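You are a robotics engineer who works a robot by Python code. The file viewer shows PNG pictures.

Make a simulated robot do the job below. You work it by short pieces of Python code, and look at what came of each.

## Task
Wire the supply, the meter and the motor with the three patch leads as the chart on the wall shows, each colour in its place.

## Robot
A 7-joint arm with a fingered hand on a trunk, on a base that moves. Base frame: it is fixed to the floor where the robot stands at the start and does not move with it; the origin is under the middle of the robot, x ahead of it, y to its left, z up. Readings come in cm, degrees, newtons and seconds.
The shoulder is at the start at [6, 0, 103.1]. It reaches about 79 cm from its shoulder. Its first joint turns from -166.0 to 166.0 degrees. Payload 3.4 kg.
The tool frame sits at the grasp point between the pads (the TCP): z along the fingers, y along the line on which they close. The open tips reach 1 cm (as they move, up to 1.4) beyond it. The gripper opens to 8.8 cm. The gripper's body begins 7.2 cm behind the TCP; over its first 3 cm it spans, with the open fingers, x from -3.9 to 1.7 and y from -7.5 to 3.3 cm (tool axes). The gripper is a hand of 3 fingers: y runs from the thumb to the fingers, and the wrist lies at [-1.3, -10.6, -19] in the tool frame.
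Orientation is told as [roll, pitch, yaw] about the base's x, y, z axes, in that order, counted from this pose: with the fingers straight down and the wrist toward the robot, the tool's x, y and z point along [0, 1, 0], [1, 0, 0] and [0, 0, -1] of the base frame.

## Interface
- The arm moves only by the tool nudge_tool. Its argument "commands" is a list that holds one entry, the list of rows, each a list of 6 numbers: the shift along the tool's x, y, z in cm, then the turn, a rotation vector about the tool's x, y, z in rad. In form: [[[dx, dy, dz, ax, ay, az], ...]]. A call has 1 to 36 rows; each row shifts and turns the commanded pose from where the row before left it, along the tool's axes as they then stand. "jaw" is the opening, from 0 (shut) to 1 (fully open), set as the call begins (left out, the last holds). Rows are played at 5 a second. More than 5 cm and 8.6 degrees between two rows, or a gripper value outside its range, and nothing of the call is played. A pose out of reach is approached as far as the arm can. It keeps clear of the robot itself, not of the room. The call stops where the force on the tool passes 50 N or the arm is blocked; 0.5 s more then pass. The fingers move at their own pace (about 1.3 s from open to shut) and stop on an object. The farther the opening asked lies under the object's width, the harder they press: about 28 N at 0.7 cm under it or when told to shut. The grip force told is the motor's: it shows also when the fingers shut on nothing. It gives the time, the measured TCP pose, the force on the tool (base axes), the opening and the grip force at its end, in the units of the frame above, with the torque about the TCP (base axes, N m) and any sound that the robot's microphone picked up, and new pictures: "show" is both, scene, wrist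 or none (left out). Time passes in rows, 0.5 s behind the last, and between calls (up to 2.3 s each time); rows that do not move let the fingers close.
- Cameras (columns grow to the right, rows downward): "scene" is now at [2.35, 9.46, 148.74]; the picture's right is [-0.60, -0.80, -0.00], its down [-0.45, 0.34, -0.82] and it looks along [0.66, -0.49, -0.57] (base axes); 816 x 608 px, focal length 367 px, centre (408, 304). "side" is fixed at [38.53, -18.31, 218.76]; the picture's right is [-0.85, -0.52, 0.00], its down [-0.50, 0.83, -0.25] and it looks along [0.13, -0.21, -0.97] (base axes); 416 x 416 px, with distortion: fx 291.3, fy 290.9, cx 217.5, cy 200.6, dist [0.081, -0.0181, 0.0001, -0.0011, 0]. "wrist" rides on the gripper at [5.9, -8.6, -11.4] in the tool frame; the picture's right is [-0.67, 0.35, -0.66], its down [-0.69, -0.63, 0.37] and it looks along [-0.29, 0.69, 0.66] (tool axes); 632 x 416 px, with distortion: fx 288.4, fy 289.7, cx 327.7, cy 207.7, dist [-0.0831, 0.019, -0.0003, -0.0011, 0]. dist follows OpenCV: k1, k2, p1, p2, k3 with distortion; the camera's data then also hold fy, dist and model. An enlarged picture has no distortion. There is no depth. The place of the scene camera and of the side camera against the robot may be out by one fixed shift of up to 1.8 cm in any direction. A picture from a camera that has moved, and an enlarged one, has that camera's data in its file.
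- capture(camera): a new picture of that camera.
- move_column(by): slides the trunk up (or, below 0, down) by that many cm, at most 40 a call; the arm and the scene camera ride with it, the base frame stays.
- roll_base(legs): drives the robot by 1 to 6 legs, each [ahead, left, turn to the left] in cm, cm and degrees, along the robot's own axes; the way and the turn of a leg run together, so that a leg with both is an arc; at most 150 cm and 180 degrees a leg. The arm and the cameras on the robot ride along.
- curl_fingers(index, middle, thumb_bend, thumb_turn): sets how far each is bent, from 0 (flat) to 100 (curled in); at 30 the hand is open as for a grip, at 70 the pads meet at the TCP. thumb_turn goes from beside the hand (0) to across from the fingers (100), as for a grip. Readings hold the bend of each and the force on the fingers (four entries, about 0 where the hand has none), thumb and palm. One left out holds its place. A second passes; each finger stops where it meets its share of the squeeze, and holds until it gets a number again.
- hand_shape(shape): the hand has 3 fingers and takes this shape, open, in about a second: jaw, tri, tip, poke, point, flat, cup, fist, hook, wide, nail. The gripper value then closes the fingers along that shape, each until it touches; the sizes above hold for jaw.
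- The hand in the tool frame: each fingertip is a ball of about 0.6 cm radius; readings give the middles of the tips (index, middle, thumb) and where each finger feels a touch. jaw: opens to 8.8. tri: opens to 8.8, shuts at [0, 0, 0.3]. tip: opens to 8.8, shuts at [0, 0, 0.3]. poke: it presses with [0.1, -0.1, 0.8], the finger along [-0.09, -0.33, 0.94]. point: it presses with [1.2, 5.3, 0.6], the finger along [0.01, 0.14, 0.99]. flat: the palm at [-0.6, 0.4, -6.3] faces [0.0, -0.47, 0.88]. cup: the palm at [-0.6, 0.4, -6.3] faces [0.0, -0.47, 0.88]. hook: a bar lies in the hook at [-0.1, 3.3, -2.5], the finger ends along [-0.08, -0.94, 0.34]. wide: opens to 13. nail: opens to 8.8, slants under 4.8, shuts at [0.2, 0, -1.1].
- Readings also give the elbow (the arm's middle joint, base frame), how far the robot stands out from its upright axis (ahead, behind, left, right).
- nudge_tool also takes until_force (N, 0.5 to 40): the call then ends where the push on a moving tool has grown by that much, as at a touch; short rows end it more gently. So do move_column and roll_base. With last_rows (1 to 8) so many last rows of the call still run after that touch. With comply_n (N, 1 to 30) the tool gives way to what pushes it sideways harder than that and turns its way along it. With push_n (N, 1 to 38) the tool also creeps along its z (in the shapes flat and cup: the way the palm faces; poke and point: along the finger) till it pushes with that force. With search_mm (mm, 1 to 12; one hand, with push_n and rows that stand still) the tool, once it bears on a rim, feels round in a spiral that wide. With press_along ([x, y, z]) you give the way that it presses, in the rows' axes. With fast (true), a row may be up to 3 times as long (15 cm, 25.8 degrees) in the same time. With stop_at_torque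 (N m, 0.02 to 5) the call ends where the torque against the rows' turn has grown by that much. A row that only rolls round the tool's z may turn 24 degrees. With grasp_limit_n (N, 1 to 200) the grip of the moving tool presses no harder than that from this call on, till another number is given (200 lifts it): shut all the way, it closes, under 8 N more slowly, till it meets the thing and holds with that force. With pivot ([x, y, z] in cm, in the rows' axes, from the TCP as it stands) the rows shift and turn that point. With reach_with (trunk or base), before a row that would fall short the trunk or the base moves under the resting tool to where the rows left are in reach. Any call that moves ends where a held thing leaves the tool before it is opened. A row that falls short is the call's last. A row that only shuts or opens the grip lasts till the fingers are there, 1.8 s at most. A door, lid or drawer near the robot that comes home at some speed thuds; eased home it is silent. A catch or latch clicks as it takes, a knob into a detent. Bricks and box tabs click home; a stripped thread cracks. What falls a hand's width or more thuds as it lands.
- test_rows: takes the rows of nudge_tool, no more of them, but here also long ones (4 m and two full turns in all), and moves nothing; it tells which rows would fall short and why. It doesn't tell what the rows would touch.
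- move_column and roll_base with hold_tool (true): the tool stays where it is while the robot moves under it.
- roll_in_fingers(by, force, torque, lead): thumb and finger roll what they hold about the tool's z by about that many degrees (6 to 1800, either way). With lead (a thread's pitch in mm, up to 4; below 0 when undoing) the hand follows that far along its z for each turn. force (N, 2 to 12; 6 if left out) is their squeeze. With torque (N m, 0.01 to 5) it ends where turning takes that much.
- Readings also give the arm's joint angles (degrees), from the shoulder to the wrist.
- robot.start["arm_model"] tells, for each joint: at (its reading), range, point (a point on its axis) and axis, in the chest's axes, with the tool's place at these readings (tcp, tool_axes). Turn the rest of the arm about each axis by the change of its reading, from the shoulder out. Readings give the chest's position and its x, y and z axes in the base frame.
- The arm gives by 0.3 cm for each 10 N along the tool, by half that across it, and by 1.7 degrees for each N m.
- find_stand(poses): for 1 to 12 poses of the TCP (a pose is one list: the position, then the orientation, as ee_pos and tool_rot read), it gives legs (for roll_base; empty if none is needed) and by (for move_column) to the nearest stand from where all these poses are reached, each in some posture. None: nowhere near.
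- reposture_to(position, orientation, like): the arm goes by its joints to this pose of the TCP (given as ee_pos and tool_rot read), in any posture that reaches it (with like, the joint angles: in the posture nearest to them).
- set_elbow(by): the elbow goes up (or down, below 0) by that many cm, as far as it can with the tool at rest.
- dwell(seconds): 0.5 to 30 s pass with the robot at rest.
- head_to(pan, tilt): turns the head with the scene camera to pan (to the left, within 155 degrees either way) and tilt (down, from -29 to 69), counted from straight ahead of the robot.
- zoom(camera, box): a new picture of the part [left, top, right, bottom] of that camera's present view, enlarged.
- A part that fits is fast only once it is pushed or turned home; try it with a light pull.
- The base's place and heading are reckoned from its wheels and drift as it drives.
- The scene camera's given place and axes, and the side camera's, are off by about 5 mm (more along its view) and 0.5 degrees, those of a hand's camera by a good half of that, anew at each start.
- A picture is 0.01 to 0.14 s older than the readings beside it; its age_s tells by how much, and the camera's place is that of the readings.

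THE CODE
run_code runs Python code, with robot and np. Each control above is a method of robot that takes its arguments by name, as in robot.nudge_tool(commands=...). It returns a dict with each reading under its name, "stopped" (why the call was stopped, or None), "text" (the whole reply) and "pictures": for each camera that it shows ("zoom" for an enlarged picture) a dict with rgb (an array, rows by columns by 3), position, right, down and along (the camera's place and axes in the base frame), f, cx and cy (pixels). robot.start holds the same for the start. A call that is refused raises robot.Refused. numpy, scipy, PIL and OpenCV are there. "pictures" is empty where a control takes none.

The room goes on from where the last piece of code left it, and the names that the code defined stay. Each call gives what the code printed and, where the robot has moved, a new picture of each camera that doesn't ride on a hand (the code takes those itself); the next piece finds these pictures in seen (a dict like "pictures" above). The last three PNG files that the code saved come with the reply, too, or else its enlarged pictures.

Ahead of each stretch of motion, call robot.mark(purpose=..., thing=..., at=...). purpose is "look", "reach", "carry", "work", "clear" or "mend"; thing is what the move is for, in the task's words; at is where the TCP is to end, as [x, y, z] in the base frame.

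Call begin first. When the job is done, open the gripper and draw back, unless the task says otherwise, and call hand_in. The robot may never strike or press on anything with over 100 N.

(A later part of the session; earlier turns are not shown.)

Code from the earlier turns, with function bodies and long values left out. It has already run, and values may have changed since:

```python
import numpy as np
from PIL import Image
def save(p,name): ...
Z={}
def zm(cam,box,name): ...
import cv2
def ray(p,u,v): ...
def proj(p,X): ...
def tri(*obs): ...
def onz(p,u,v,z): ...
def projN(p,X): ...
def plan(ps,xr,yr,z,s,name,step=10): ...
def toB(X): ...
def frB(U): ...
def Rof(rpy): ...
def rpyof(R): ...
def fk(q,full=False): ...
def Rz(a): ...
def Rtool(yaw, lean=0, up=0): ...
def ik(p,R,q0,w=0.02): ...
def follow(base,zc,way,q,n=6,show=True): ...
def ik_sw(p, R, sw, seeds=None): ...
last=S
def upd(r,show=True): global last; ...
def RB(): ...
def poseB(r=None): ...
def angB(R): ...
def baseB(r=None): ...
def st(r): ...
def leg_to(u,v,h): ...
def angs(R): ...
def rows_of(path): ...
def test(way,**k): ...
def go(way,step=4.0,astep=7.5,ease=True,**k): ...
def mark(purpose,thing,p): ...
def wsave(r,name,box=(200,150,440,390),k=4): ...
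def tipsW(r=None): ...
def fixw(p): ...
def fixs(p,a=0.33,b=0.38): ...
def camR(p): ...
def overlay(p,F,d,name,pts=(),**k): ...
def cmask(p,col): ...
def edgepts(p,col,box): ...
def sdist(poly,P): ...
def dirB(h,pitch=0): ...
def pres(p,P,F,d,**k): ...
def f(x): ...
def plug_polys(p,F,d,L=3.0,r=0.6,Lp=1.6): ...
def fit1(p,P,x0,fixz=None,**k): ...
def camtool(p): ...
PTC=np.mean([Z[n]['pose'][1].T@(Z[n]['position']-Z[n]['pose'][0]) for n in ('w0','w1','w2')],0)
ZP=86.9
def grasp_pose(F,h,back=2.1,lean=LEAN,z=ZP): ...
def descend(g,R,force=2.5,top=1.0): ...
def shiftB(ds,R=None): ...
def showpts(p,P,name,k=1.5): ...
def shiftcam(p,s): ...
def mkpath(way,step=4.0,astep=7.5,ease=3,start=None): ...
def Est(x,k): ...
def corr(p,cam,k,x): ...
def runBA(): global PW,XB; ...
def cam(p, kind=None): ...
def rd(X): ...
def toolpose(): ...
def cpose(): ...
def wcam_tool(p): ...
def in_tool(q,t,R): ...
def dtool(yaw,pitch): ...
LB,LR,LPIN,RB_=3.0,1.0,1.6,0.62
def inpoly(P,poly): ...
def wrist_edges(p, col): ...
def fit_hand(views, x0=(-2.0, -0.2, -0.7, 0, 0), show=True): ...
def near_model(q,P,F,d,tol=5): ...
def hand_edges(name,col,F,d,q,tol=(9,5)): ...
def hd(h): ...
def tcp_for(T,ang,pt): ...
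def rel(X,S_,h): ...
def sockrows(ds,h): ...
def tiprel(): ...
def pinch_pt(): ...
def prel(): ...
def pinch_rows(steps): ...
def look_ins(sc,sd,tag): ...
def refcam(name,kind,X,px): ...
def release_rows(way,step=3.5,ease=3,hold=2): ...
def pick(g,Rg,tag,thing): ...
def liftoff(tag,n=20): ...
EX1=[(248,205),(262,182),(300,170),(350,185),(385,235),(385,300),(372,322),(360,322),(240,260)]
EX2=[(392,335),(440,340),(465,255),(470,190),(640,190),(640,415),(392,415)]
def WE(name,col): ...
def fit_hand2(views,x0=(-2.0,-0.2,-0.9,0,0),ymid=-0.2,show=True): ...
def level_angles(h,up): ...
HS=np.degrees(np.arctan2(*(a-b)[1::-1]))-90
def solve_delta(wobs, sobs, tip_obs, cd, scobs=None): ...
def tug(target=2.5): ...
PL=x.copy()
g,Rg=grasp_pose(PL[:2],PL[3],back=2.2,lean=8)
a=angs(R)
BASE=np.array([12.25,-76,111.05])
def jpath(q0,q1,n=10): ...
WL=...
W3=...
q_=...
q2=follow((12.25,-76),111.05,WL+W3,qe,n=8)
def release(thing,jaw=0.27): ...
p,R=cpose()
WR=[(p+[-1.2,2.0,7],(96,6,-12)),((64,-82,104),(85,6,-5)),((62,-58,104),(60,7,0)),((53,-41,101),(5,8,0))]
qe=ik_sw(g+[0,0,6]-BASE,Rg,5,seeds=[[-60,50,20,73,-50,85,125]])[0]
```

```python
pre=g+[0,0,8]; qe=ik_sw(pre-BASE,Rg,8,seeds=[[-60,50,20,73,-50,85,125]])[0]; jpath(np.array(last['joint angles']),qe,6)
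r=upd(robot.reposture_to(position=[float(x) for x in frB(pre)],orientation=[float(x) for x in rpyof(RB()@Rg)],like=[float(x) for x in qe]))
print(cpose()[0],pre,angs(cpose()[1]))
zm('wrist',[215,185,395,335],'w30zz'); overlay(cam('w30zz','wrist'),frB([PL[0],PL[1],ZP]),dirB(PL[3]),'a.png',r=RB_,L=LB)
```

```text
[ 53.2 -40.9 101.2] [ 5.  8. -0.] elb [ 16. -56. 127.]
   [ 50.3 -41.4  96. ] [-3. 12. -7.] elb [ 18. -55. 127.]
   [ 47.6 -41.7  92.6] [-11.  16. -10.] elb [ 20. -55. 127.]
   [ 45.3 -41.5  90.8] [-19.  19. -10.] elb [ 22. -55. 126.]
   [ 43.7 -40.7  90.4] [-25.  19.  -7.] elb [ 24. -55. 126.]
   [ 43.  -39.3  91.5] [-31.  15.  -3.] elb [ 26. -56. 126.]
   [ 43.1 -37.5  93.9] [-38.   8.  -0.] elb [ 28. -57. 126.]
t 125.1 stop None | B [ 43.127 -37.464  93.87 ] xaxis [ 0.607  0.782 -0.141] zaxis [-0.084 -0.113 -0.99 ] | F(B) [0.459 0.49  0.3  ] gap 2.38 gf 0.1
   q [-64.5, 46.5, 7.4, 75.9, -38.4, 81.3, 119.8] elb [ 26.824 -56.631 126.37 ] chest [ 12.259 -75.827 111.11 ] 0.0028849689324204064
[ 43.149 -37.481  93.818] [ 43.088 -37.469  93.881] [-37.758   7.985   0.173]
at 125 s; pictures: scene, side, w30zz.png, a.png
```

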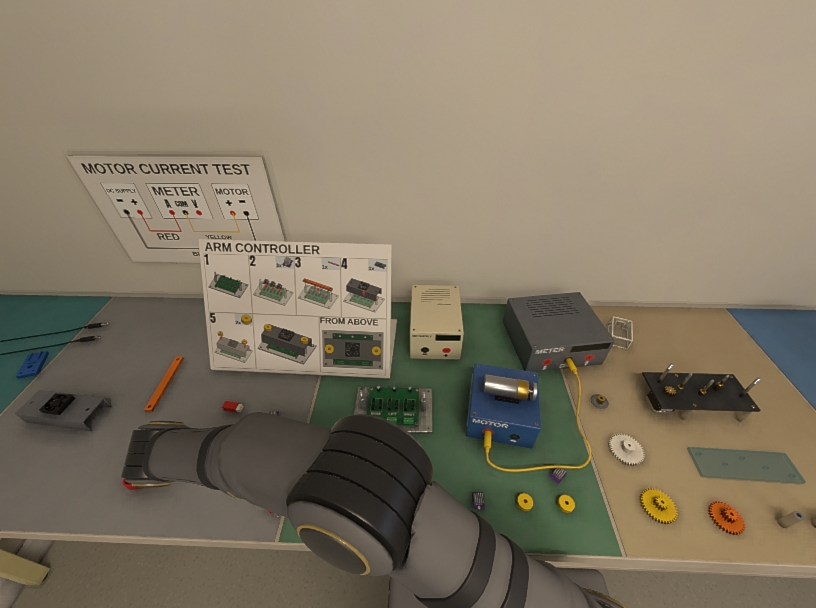

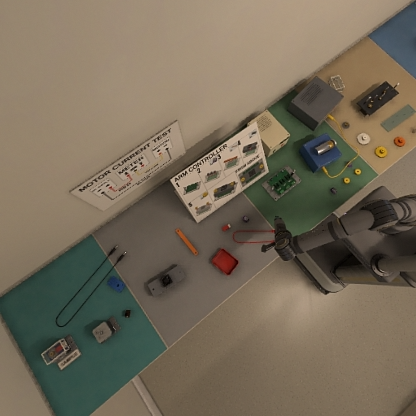

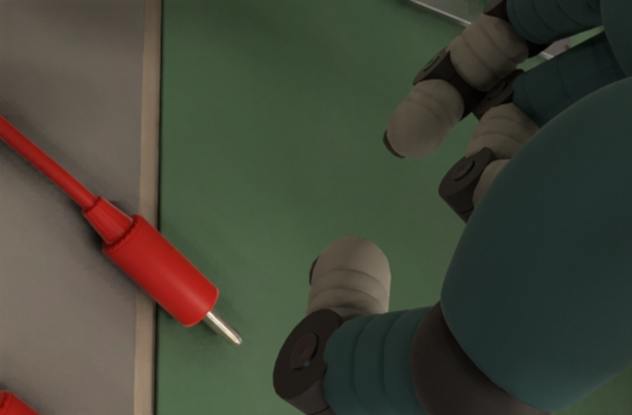

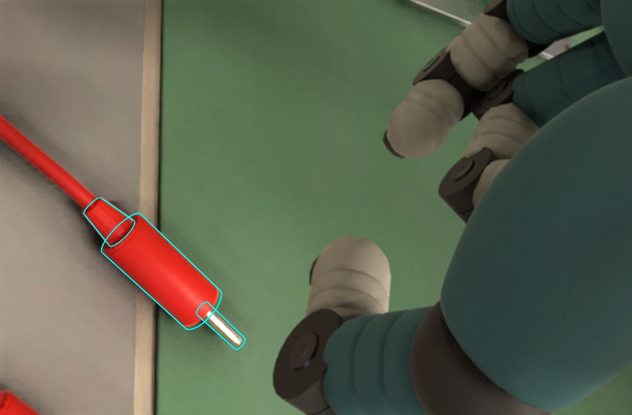

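```python
r=pick(g,Rg,'w31','red lead')
mark('carry','red lead, first plug to supply +',(67.8,-67.1,88.8))
liftoff('w32z3')
```

```text
t 129.7 stop stopped in row 13: the force on the tool changed by as much as was asked; the commanded pose now lies on the row's line, as far along as the tool got | B [ 43.155 -37.539  85.75 ] xaxis [ 0.607  0.782 -0.141] zaxis [-0.084 -0.113 -0.99 ] | F(B) [0.236 0.514 0.4  ] gap 2.38 gf 0.1
   q [-64.1, 56.6, 8.0, 74.7, -41.3, 74.6, 125.4] elb [ 28.1  -54.72 122.58] chest [ 12.256 -75.817 111.09 ] 0.0028849689324204064
[ 43.132 -37.557  85.761] [0.6, 0.0, 0.0, 0.0, 0.0, 0.0] [[0.48, 1.5, -0.35], None, None]
t 132.1 stop None | B [ 43.117 -37.553  85.7  ] xaxis [ 0.607  0.782 -0.141] zaxis [-0.084 -0.113 -0.99 ] | F(B) [-0.813 -1.26   2.   ] gap 0.82 gf 4.9
   q [-64.2, 56.7, 8.0, 74.7, -41.3, 74.6, 125.5] elb [ 27.891 -54.616 122.54 ] chest [ 12.248 -75.852 111.1  ] 0.0028849689324204064
[6.5, 0.1, 0.0, 0.0, 4.0, 0.0] [[0.37, 0.83, -1.15], [-0.77, -0.29, -4.68], [0.17, -1.31, -1.19]] [[0.41, 0.51, -0.79], None, [0.2, -0.82, -1.11]]
[4.3, 0.0, 0.0, 0.1, 4.4, 0.0] [[0.3, 0.34, -1.0], None, [0.2, -0.78, -1.13]]
t 134.2 stop None | B [ 43.045 -37.473  88.57 ] xaxis [ 0.607  0.782 -0.141] zaxis [-0.085 -0.112 -0.99 ] | F(B) [0.188 0.069 0.4  ] gap 0.58 gf 20.7
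   q [-63.9, 52.9, 8.2, 75.6, -40.5, 76.8, 123.7] elb [ 27.775 -55.597 124.03 ] chest [ 12.256 -75.817 111.1  ] 0.0028849689324204064
[17.6, 0.0, 0.1, 0.0, 17.2, 0.0] [[0.23, 0.41, -0.88], None, [0.3, -0.8, -1.09]]
at 134 s; pictures: scene, side, w31a.png, w32z3.png
```

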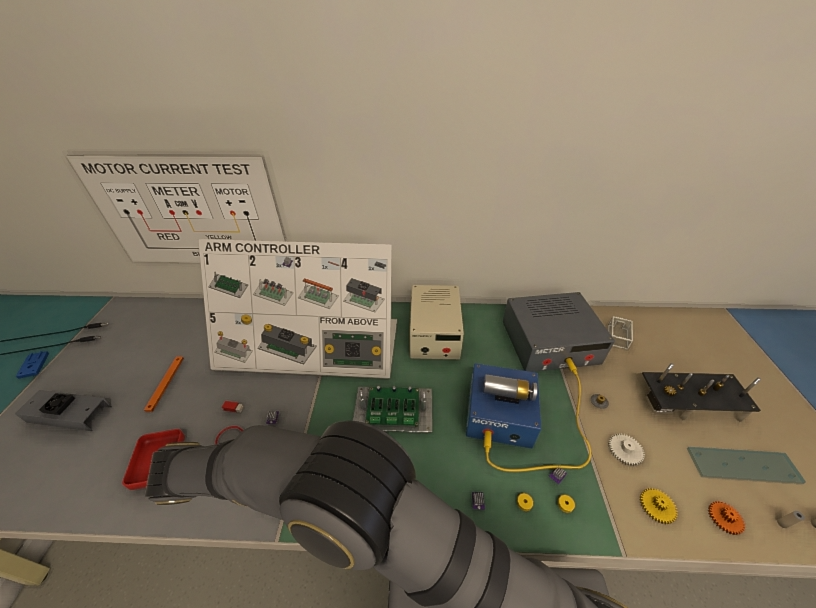

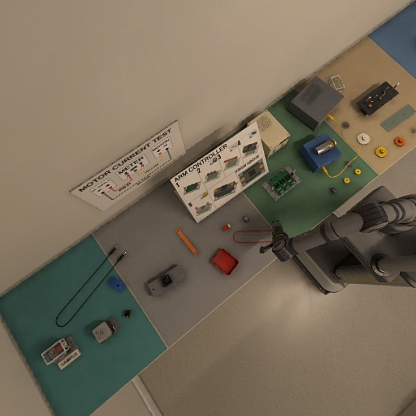

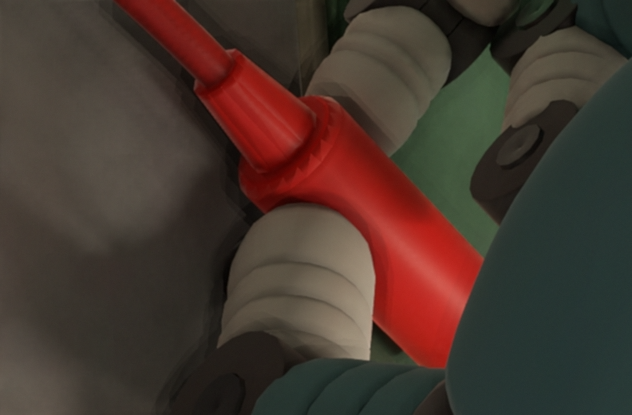

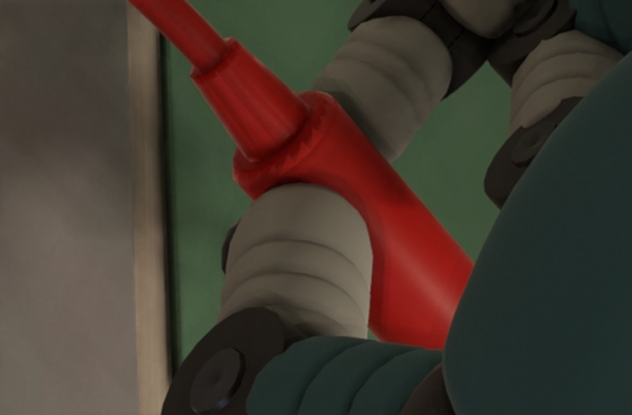

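```python
WL=[(g+[0.8,1,10],(-33,8,0)),((47.5,-35,108),(5,8,0)),((48,-38,120),(48,8,6)),((49.5,-44,127.5),(82,8,12)),((50.8,-49,128.5),(96,8,10))]
test(WL,step=2.4)
r=go(WL,step=2.4,ease=(3,6),show='wrist'); wsave(r,'w33'); print(r['finger forces'],r.get('touch'))
zm('side',[255,165,335,245],'a_sd'); zm('wrist',[285,222,365,302],'w33z3')
```

```text
24 rows
every row is in reach
fingertips at the last pose, as now bent (base frame): [[30.4, -63.1, 129.6], [30.4, -64.8, 133.3], [29.9, -64.9, 129.4]]
t 139.8 stop None | B [ 50.882 -49.118 128.52 ] xaxis [-0.989 -0.073 -0.132] zaxis [ 0.116  0.188 -0.975] | F(B) [-0.351  0.083  0.2  ] gap 0.54 gf 20.3
   q [-20.0, 4.0, 1.7, 76.4, 43.3, 79.0, -76.5] elb [ 23.363 -74.225 136.78 ] chest [ 12.225 -76.021 111.02 ] 0.0028849689324204064
   rows 25 target [ 50.8 -49.  128.5] ang [95.601  7.7   10.2  ]
[17.6, 0.1, 0.0, 0.1, 17.4, 0.1] [[0.22, 0.35, -1.01], None, [0.23, -0.79, -1.07]]
at 140 s; pictures: scene, side, w33.png, a_sd.png, w33z3.png
```

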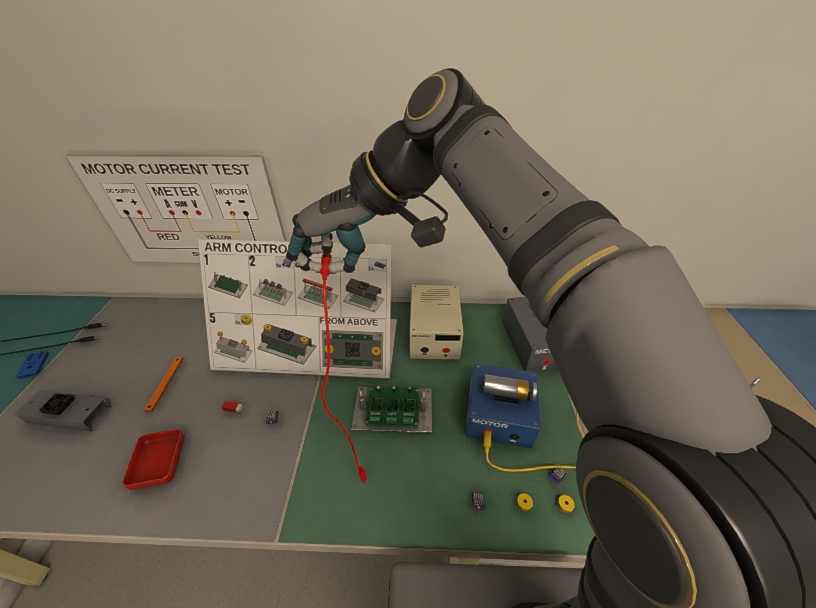

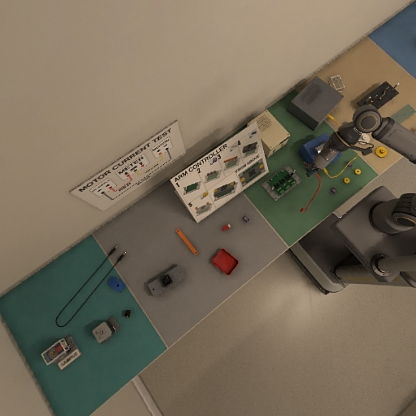

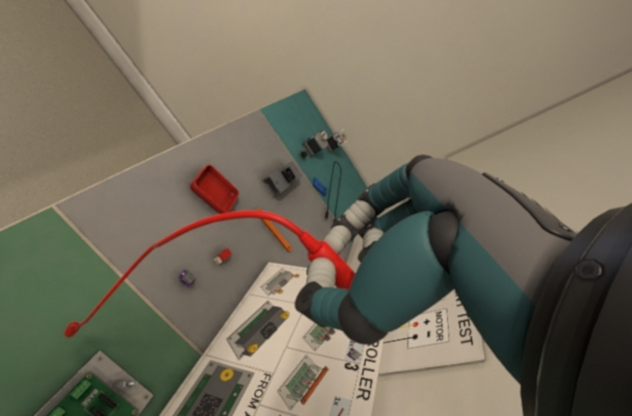

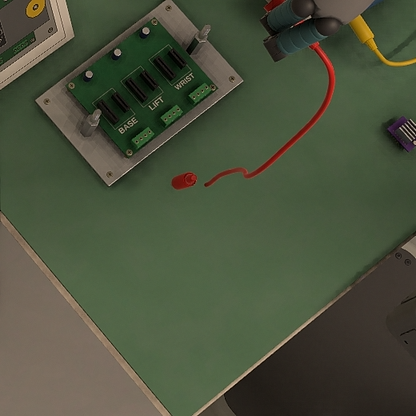

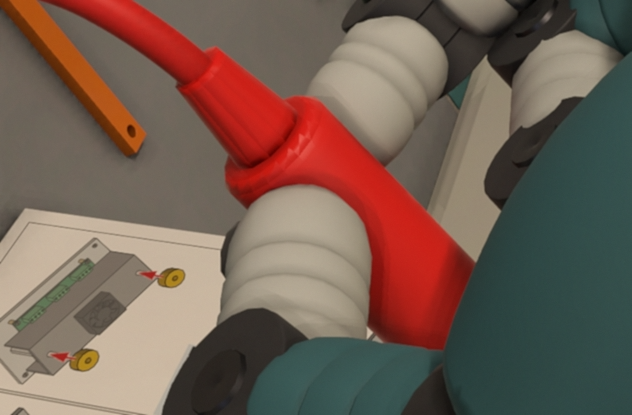

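```python
zm('scene',[275,215,385,297],'h_sc'); zm('wrist',[285,222,365,302],'w33z3'); zm('side',[300,148,334,182],'h_sd')
showpts(Z['h_sd'],np.zeros((0,2)),'a.png',2); showpts(Z['h_sc'],np.zeros((0,2)),'b.png',1); save(robot.capture(camera='scene')['pictures']['scene'],'c.png')
```

```text
at 145 s; pictures: a.png, b.png, c.png
```

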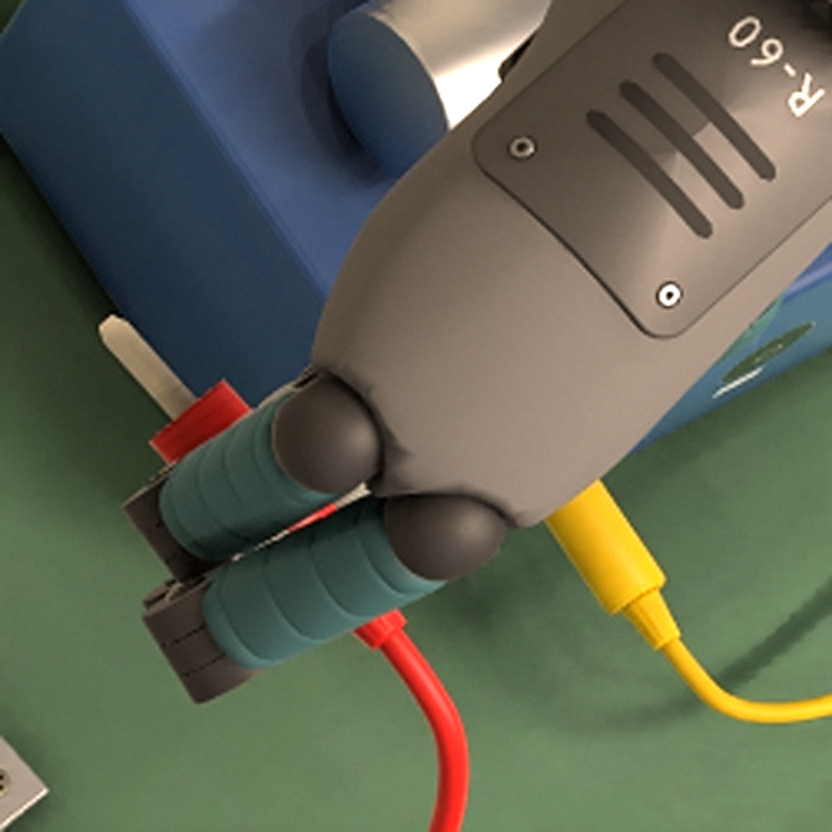

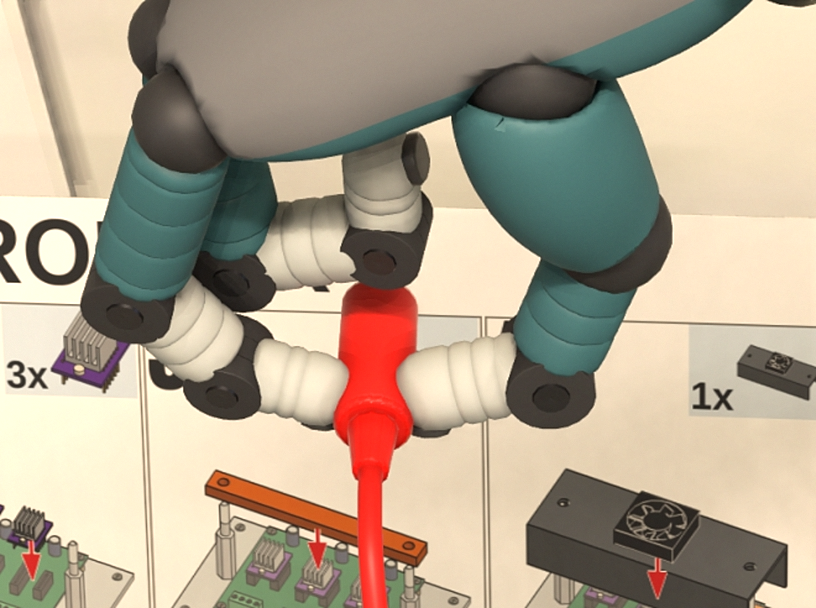

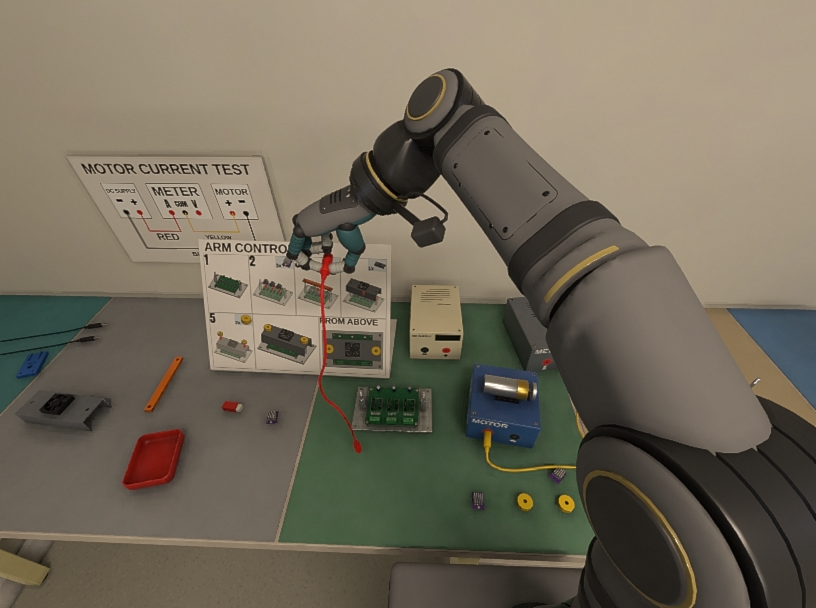

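```python
t,Rt,_=toolpose()
Ps=edgepts(Z['h_sc'],'r',(325,280,425,470)); Ps=Ps[((Ps[:,1]>296)&(Ps[:,1]<345))|(Ps[:,1]>420)]
views=[(wcam_tool(Z['w33z3']),WE('w33z3','r'),[],0.03),(in_tool(cam('h_sd','side'),t,Rt),None,[(LPIN,52.5,160),(0,93.5,206),(-LB-LR,195.5,319)],0.15),(in_tool(cam('h_sc','scene'),t,Rt),Ps,[],0.12)]
Fh,dh=fit_hand2(views,x0=(-1.9,-0.2,-1,0,0),ymid=-0.22)
zm('scene',[320,410,420,510],'a_sc'); zm('side',[275,180,335,240],'a_sd')
```

```text
front [-1.874 -0.016 -0.682] yaw,pitch [ 3.027 -7.763] tip [-3.457  0.067 -0.466] offs [-0.    -0.021  0.308 -0.384  0.068 -0.101] sd [0.052 0.069 0.084 0.293 0.476] cost 43.53490175873364
at 150 s; pictures: fit.png, a_sc.png, a_sd.png
```

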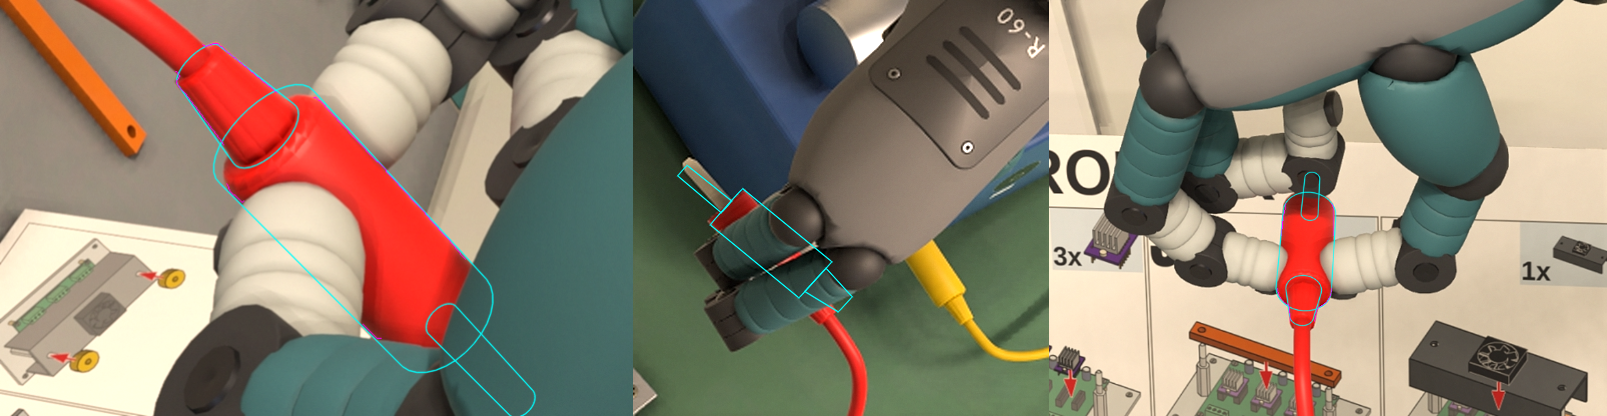

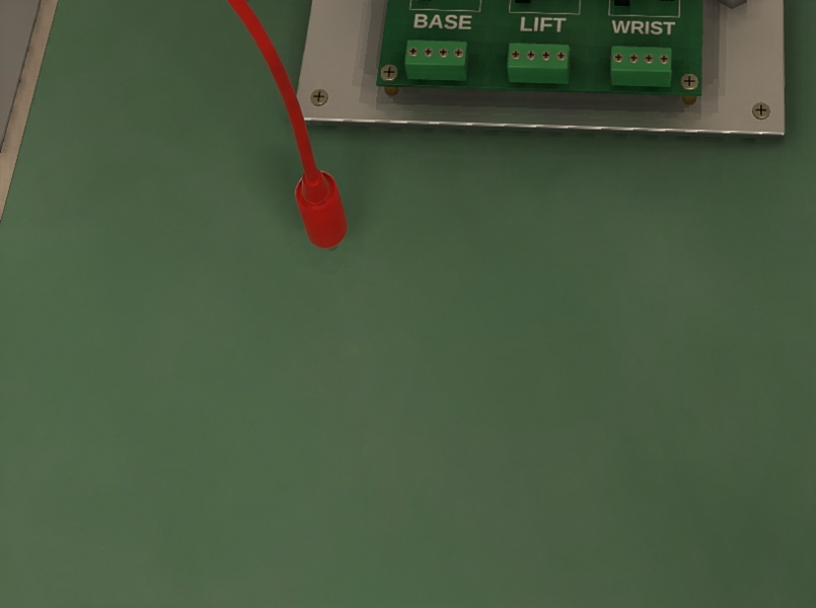

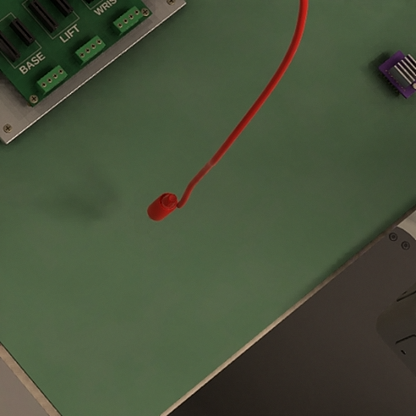

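```python
INC=[(150,80),(235,15),(345,85),(500,260),(440,380),(330,330),(195,180)]
def WE(name,col):
    P=edgepts(Z[name],col,(140,25,632,400))
    return P[~inpoly(P,EX1)&~inpoly(P,EX2)&inpoly(P,INC)]
def cmask(p,col):
    im=cv2.GaussianBlur(p['rgb'],(0,0),0.8).astype(float); R,G,B=im[...,0],im[...,1],im[...,2]
    if col=='y': return np.clip(((R+G)/2-B)/(R+G+B+20)*3/0.9-0.25,0,1)>0.35
    if col=='r': return (R-np.maximum(G,B))/(R+20)>0.36
views[0]=(wcam_tool(Z['w33z3']),WE('w33z3','r'),[(-LB-LR,198,68)],0.03)
Fh,dh=fit_hand2(views,x0=(-1.9,-0.2,-1.1,0,-1),ymid=-0.22)
for i in range(4):
    s=robot.capture(camera='scene')['pictures']['scene']; m=cmask(s,'r'); m[:425]=0; m[:,:320]=0; m[:,420:]=0
    vv,uu=np.nonzero(m); k=vv>vv.max()-4; print(toB(onz(cam(s,'scene'),uu[k].mean(),vv.max(),90.5)))
```

```text
front [-1.894 -0.059 -0.743] yaw,pitch [ 2.906 -7.462] tip [-3.479  0.021 -0.536] offs [-0.    -0.016  0.265 -0.321  0.027 -0.061] sd [0.048 0.057 0.073 0.292 0.472] cost 42.8706863692583
[ 44.755 -49.864  90.5  ]
[ 43.709 -50.168  90.5  ]
[ 43.37  -50.389  90.5  ]
[ 45.483 -50.249  90.5  ]
at 153 s; pictures: fit.png
```

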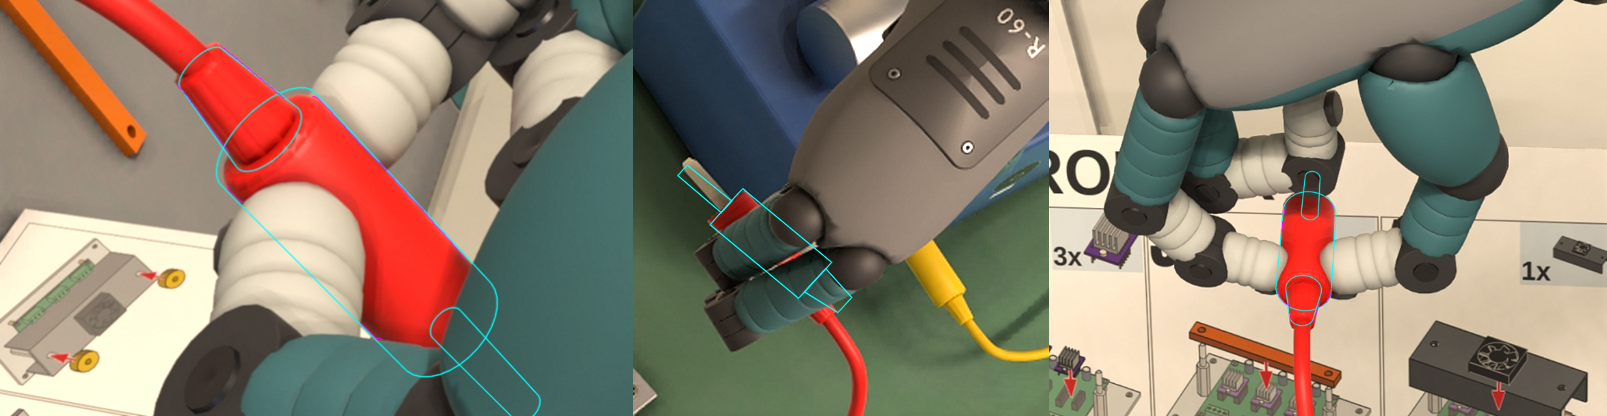

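```python
for idx in ([0,1],[1,2],[0,2]):
    print(idx); fit_hand2([views[i] for i in idx],x0=(-1.9,-0.2,-1.1,-2,0),ymid=-0.22,show=(idx==[0,1]))
print(angs(RB().T@Rt), angs(poseB()[1]))
```

```text
[0, 1]
front [-1.963 -0.287 -0.997] yaw,pitch [-2.662 -1.297] tip [-3.561 -0.362 -0.961] offs [ 0.002 -0.005  0.054 -0.064] sd [0.04  0.053 0.067 0.389 0.464] cost 7.50158917773169
[1, 2]
front [-2.094 -0.098 -1.225] yaw,pitch [3.096 5.368] tip [-3.685 -0.012 -1.375] offs [ 0.147  0.024 -0.03  -0.018] sd [0.176 0.055 0.219 0.342 1.034] cost 9.291813515488098
[0, 2]
front [-1.89  -0.    -0.666] yaw,pitch [ 3.483 -8.302] tip [-3.47   0.096 -0.435] offs [ 0.001 -0.016  0.068 -0.081] sd [0.05  0.067 0.081 0.284 0.46 ] cost 12.460176071715455
[95.638  7.735 10.161] [95.601  7.7   10.2  ]
at 153 s; pictures: fit.png
```

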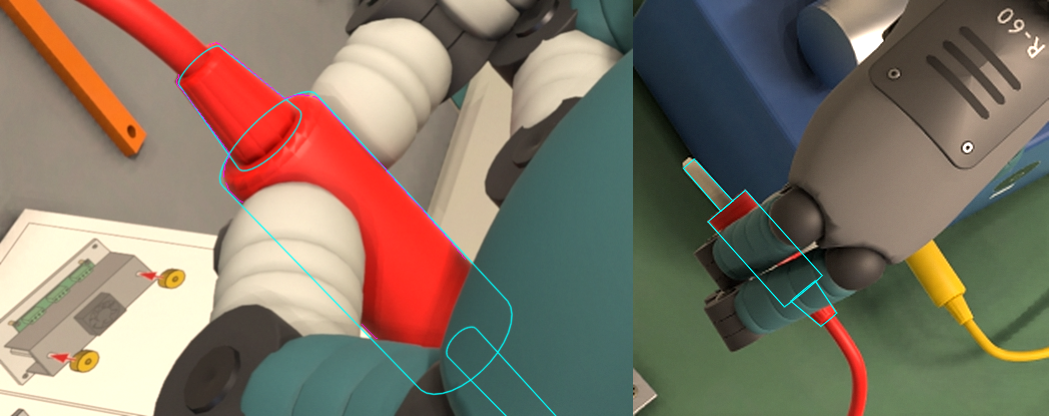

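```python
Fh,dh=fit_hand2([views[0],views[1]],x0=(-1.9,-0.2,-1.1,-2,0),ymid=-0.22,show=False)
im=overlay(views[2][0],Fh,dh,None,L=LB,r=RB_,pts=last['fingertips'])
for a_ in Ps.astype(int): im[a_[1],a_[0]]=(255,0,255)
Image.fromarray(cv2.resize(im[200:520,230:550],None,fx=3,fy=3,interpolation=cv2.INTER_CUBIC)).save('a.png')
print(last['fingertips'])
```

```text
front [-1.963 -0.287 -0.997] yaw,pitch [-2.662 -1.297] tip [-3.561 -0.362 -0.961] offs [ 0.002 -0.005  0.054 -0.064] sd [0.04  0.053 0.067 0.389 0.464] cost 7.50158917773169
[[0.27, 0.71, -1.11], [-0.71, -0.25, -4.9], [0.3, -1.03, -1.2]]
at 153 s; pictures: a.png
```

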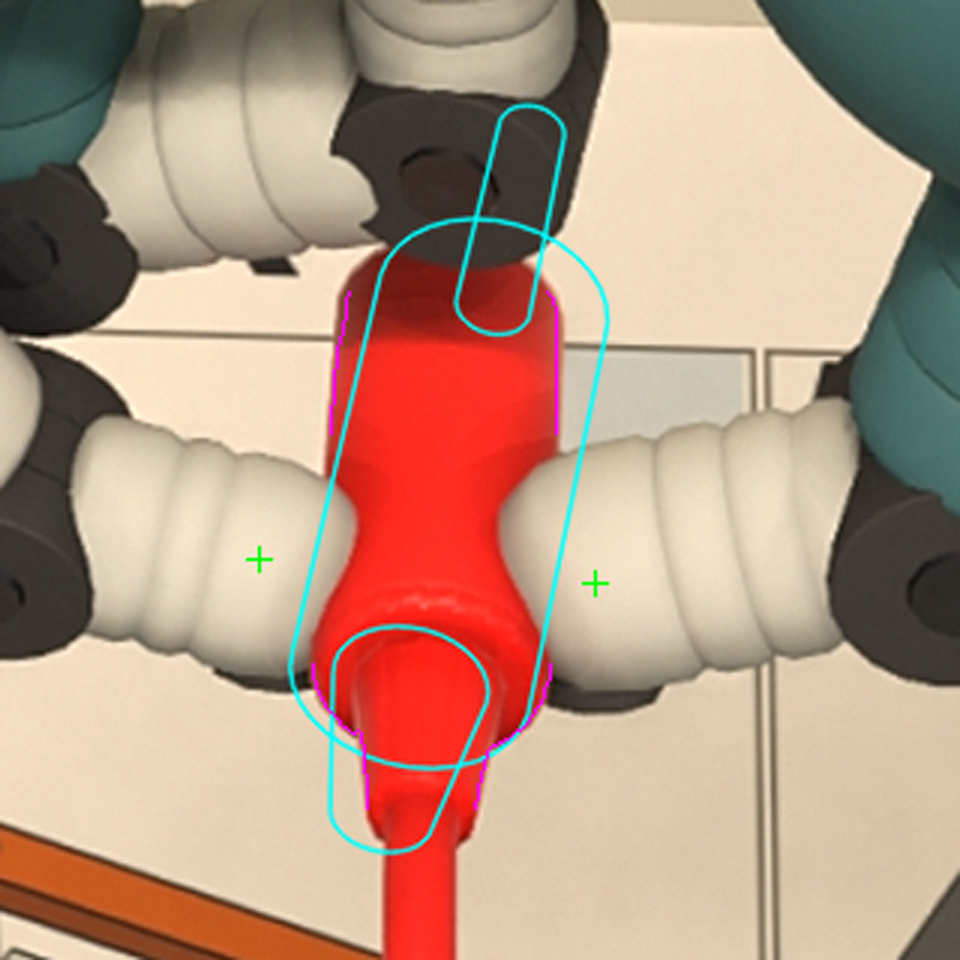

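```python
W=[((52.8,-49.2,124.3),(98,8,8)),((48.5,-53.5,117),(102,7,2)),((48.5,-61,110),(100,6,-6)),((55,-66,103.5),(94,4,-14)),((63.5,-67,99),(90,3,-19))]
test(W,step=2.2)
r=go(W,step=2.2,ease=(4,3),show='wrist'); wsave(r,'w34'); print(r['finger forces'],r.get('touch'))
```

```text
23 rows
every row is in reach
fingertips at the last pose, as now bent (base frame): [[36.3, -83.8, 99.9], [37.2, -83.7, 103.8], [35.7, -85.4, 100.5]]
t 160.7 stop None | B [ 63.482 -67.039  99.13 ] xaxis [-0.998 -0.018 -0.053] zaxis [ 0.056 -0.32  -0.946] | F(B) [-0.414 -0.899 -0.9  ] gap 0.56 gf 20.2
   q [-10.9, 31.6, -6.1, 85.1, 24.4, 61.2, -97.2] elb [ 34.413 -73.4   130.99 ] chest [ 12.263 -76.039 111.02 ] 0.0028849689324204064
   rows 24 target [ 63.5 -67.   99. ] ang [ 90.001   3.2   -18.7  ]
[18.3, 0.0, 0.0, 0.0, 17.7, 0.1] [[0.32, 0.39, -1.02], None, [0.34, -0.8, -1.05]]
at 161 s; pictures: scene, side, w34.png
```

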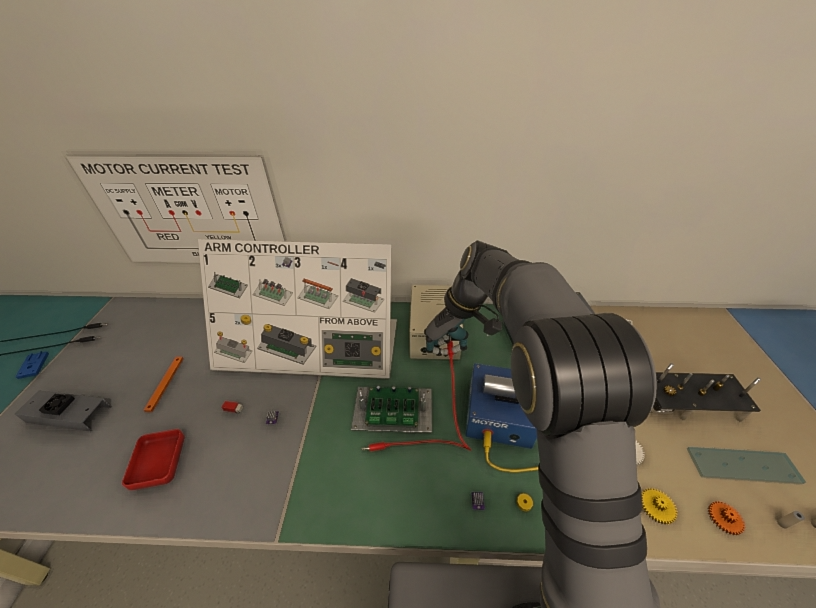

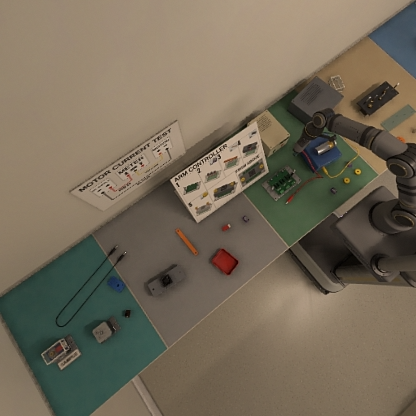

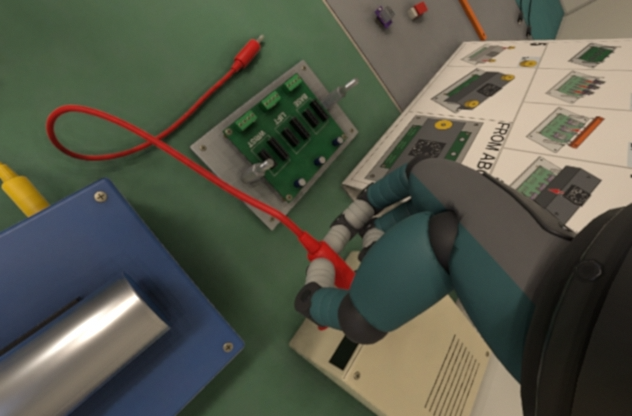

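```python
for i in range(3): robot.capture(camera='side')
zm('wrist',[285,222,365,302],'w34z3'); zm('scene',[410,310,490,370],'h_sc'); zm('side',[295,112,325,142],'h_sd')
showpts(Z['h_sd'],np.zeros((0,2)),'a.png',2); showpts(Z['h_sc'],np.zeros((0,2)),'b.png',1); save(Z['w34z3'],'c.png')
```

```text
at 161 s; pictures: a.png, b.png, c.png
```

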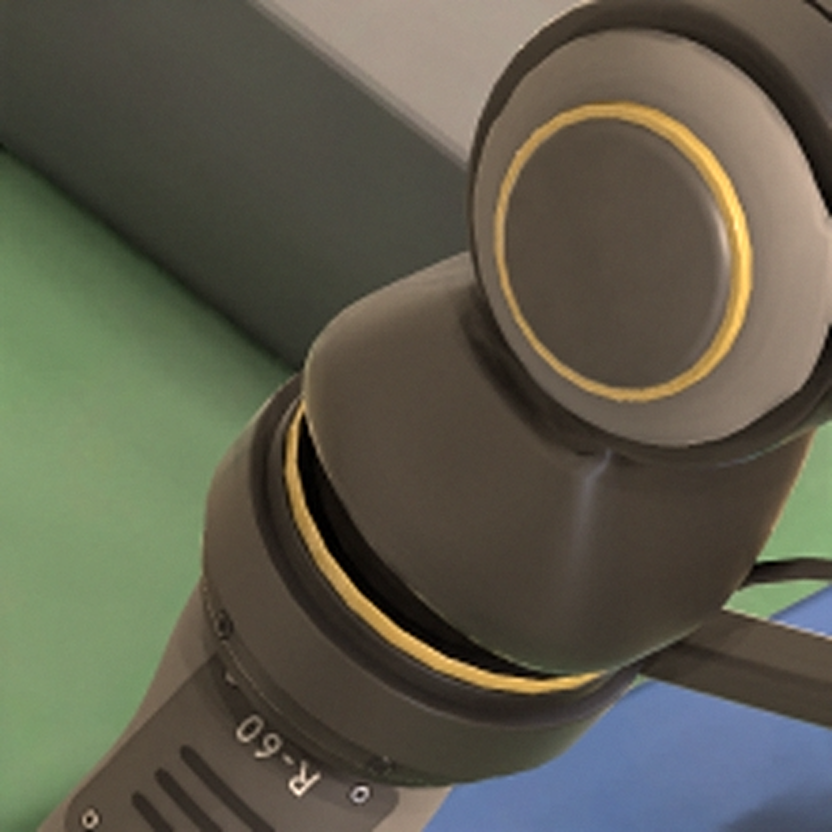

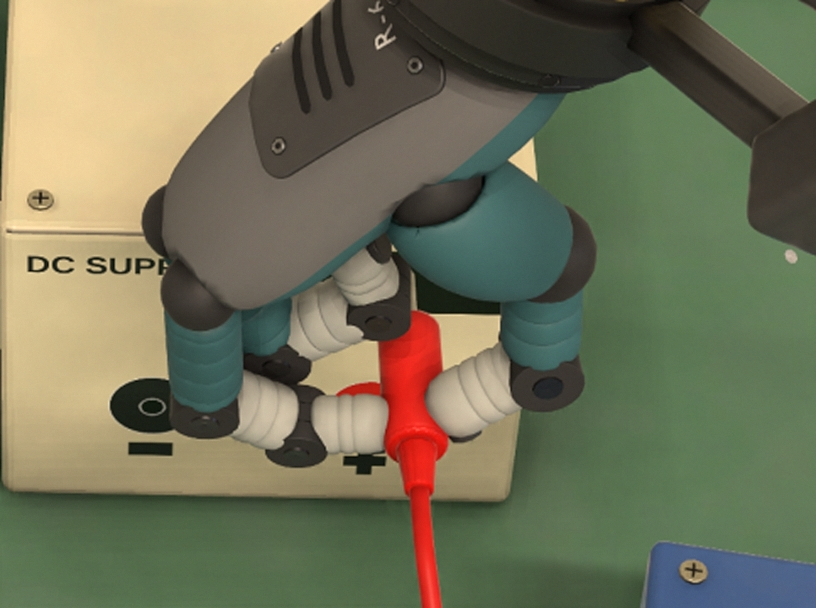

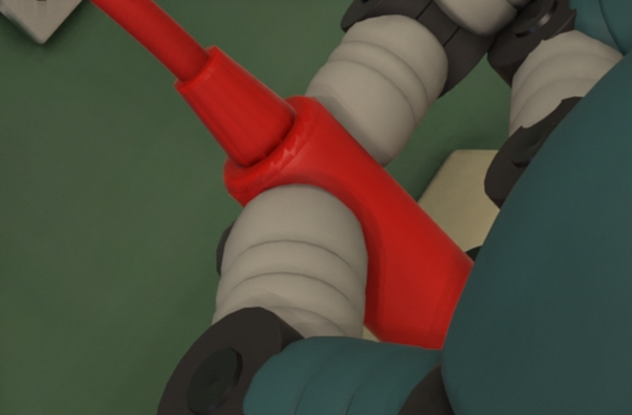

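```python
t,Rt,_=toolpose()
c=proj(seen['side'],t); print(c)
def sidebox(X,h=15):
    c=proj(cam(seen['side'],'side'),X); return [int(c[0]-h),int(c[1]-h),int(c[0]-h)+2*h,int(c[1]-h)+2*h]
zm('side',sidebox(t),'h_sd'); showpts(Z['h_sd'],np.zeros((0,2)),'a.png',2)
```

```text
[300.488 146.605]
at 161 s; pictures: h_sd.png, a.png
```

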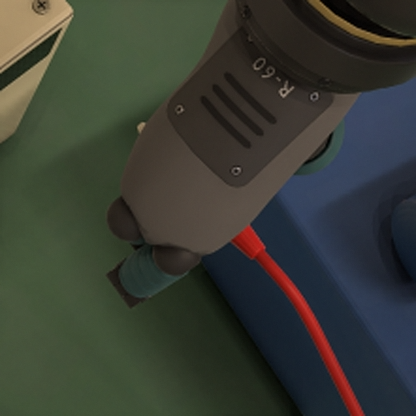

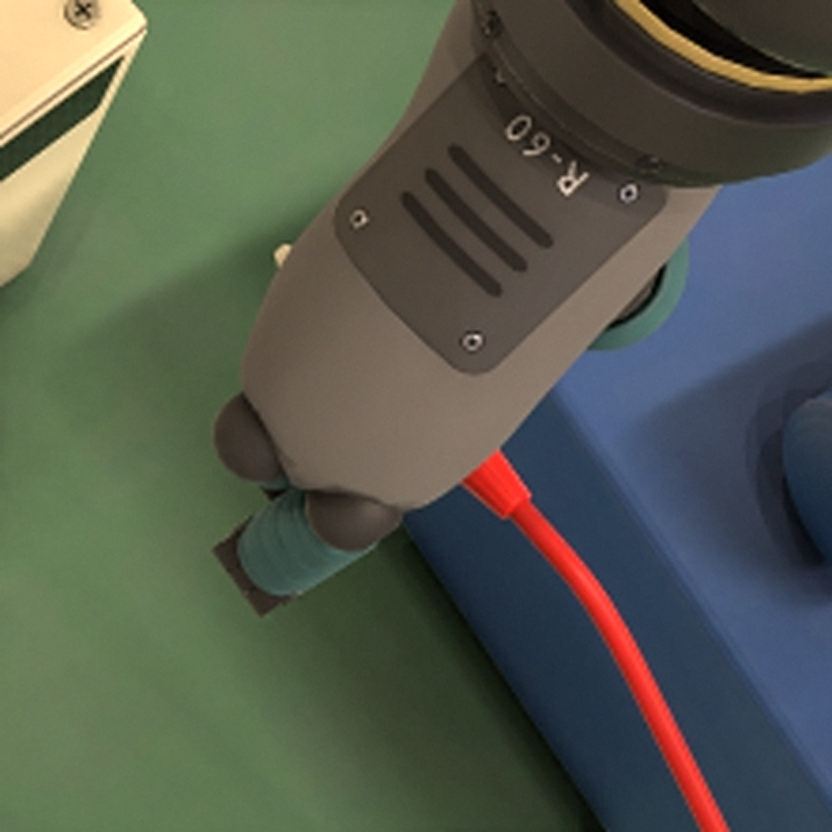

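```python
Ps=edgepts(Z['h_sc'],'r',(378,305,450,485)); Ps=Ps[((Ps[:,1]>345)&(Ps[:,1]<372))|((Ps[:,1]>312)&(Ps[:,1]<372)&(Ps[:,0]>415))|(Ps[:,1]>440)]
views=[(wcam_tool(Z['w34z3']),WE('w34z3','r'),[],0.03),(in_tool(cam('h_sd','side'),t,Rt),None,[(LPIN,139.3,123.7),(-LB-LR,259.5,253)],0.15),(in_tool(cam('h_sc','scene'),t,Rt),Ps,[],0.12)]
for idx in ([0,1],[1,2],[0,2],[0,1,2]):
    print(idx); Fh,dh=fit_hand2([views[i] for i in idx],x0=(-1.9,-0.2,-1.1,0,0),ymid=-0.2,show=(len(idx)==3))
```

```text
[0, 1]
front [-1.981 -0.185 -0.927] yaw,pitch [-0.617 -2.21 ] tip [-3.579 -0.203 -0.866] offs [ 0.003 -0.006  0.018 -0.024] sd [0.042 0.056 0.073 0.584 0.771] cost 6.410117986262719
[1, 2]
front [-2.01  -0.183 -0.92 ] yaw,pitch [ 0.091 -3.844] tip [-3.607 -0.18  -0.813] offs [ 0.027  0.01  -0.067  0.006] sd [0.162 0.055 0.279 0.393 1.646] cost 3.054881836531192
[0, 2]
front [-1.996 -0.144 -0.88 ] yaw,pitch [-0.008 -2.943] tip [-3.593 -0.145 -0.798] offs [-0.001 -0.007 -0.046 -0.056] sd [0.046 0.06  0.078 0.463 0.722] cost 9.081722241848826
[0, 1, 2]
front [-1.99  -0.158 -0.897] yaw,pitch [-0.103 -2.827] tip [-3.588 -0.161 -0.818] offs [-0.001 -0.007  0.037 -0.03  -0.053 -0.051] sd [0.043 0.052 0.071 0.366 0.601] cost 9.202450087509916
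at 161 s; pictures: fit.png
```

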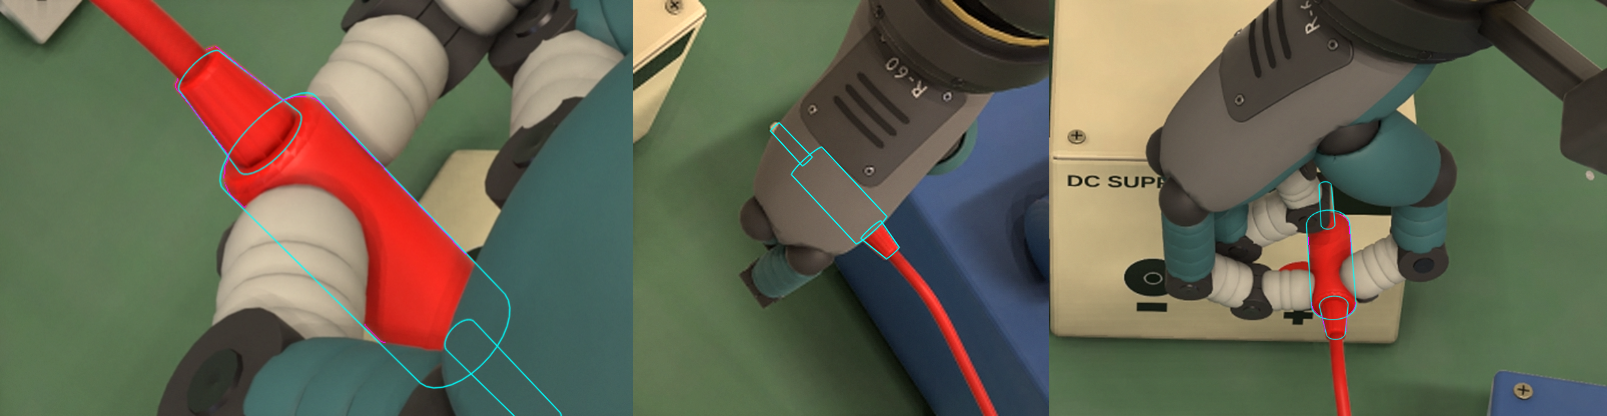

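```python
SOCK=np.array([72.35,-67.09,89.73]); HS=0.1
A=level_angles(HS,-20); tipT=Fh+LPIN*dh; g=tcp_for(SOCK-0.9*hd(HS),A,tipT); print(A,g,'camera',g+Rtool(*A)@PTC,'thumb MCP',g+Rtool(*A)@[0,-4.7,-5])
W=[(g+[-0.5,0,6.5],A),(g+[-0.1,0,2],A),(g,A)]
r=go(W,step=2.0,show='wrist'); wsave(r,'w35')
def views3(tag,scbox):
    t,Rt,_=toolpose()
    zm('wrist',[285,222,365,302],tag); zm('scene',scbox,'h_sc'); zm('side',sidebox(t+Rt@Fh),'h_sd')
    showpts(Z['h_sd'],np.zeros((0,2)),'a.png',2); showpts(Z['h_sc'],np.zeros((0,2)),'b.png',1); save(robot.capture(camera='wrist')['pictures']['wrist'],'c.png')
    print('tip rel',tiprel())
views3('w35z3',[405,320,485,380])
```

```text
(np.float64(90.20960669825381), np.float64(2.7890267379991736), -20) [ 67.906 -67.292  88.743] camera [ 61.458 -71.506 102.241] thumb MCP [ 67.673 -70.002  95.043]
t 163.1 stop None | B [ 67.904 -67.291  88.78 ] xaxis [-0.999 -0.021 -0.049] zaxis [ 0.054 -0.343 -0.938] | F(B) [0.504 0.08  1.1  ] gap 0.56 gf 20.2
   q [-8.7, 51.5, -4.1, 72.3, 24.6, 54.7, -99.4] elb [ 40.361 -73.076 124.28 ] chest [ 12.282 -76.032 111.02 ] 0.0028849689324204064
   rows 9 target [ 67.906 -67.292  88.743] ang [ 90.201   3.    -20.1  ]
tip rel [-0.872 -0.029 -0.013]
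at 163 s; pictures: scene, side, a.png, b.png, c.png
```

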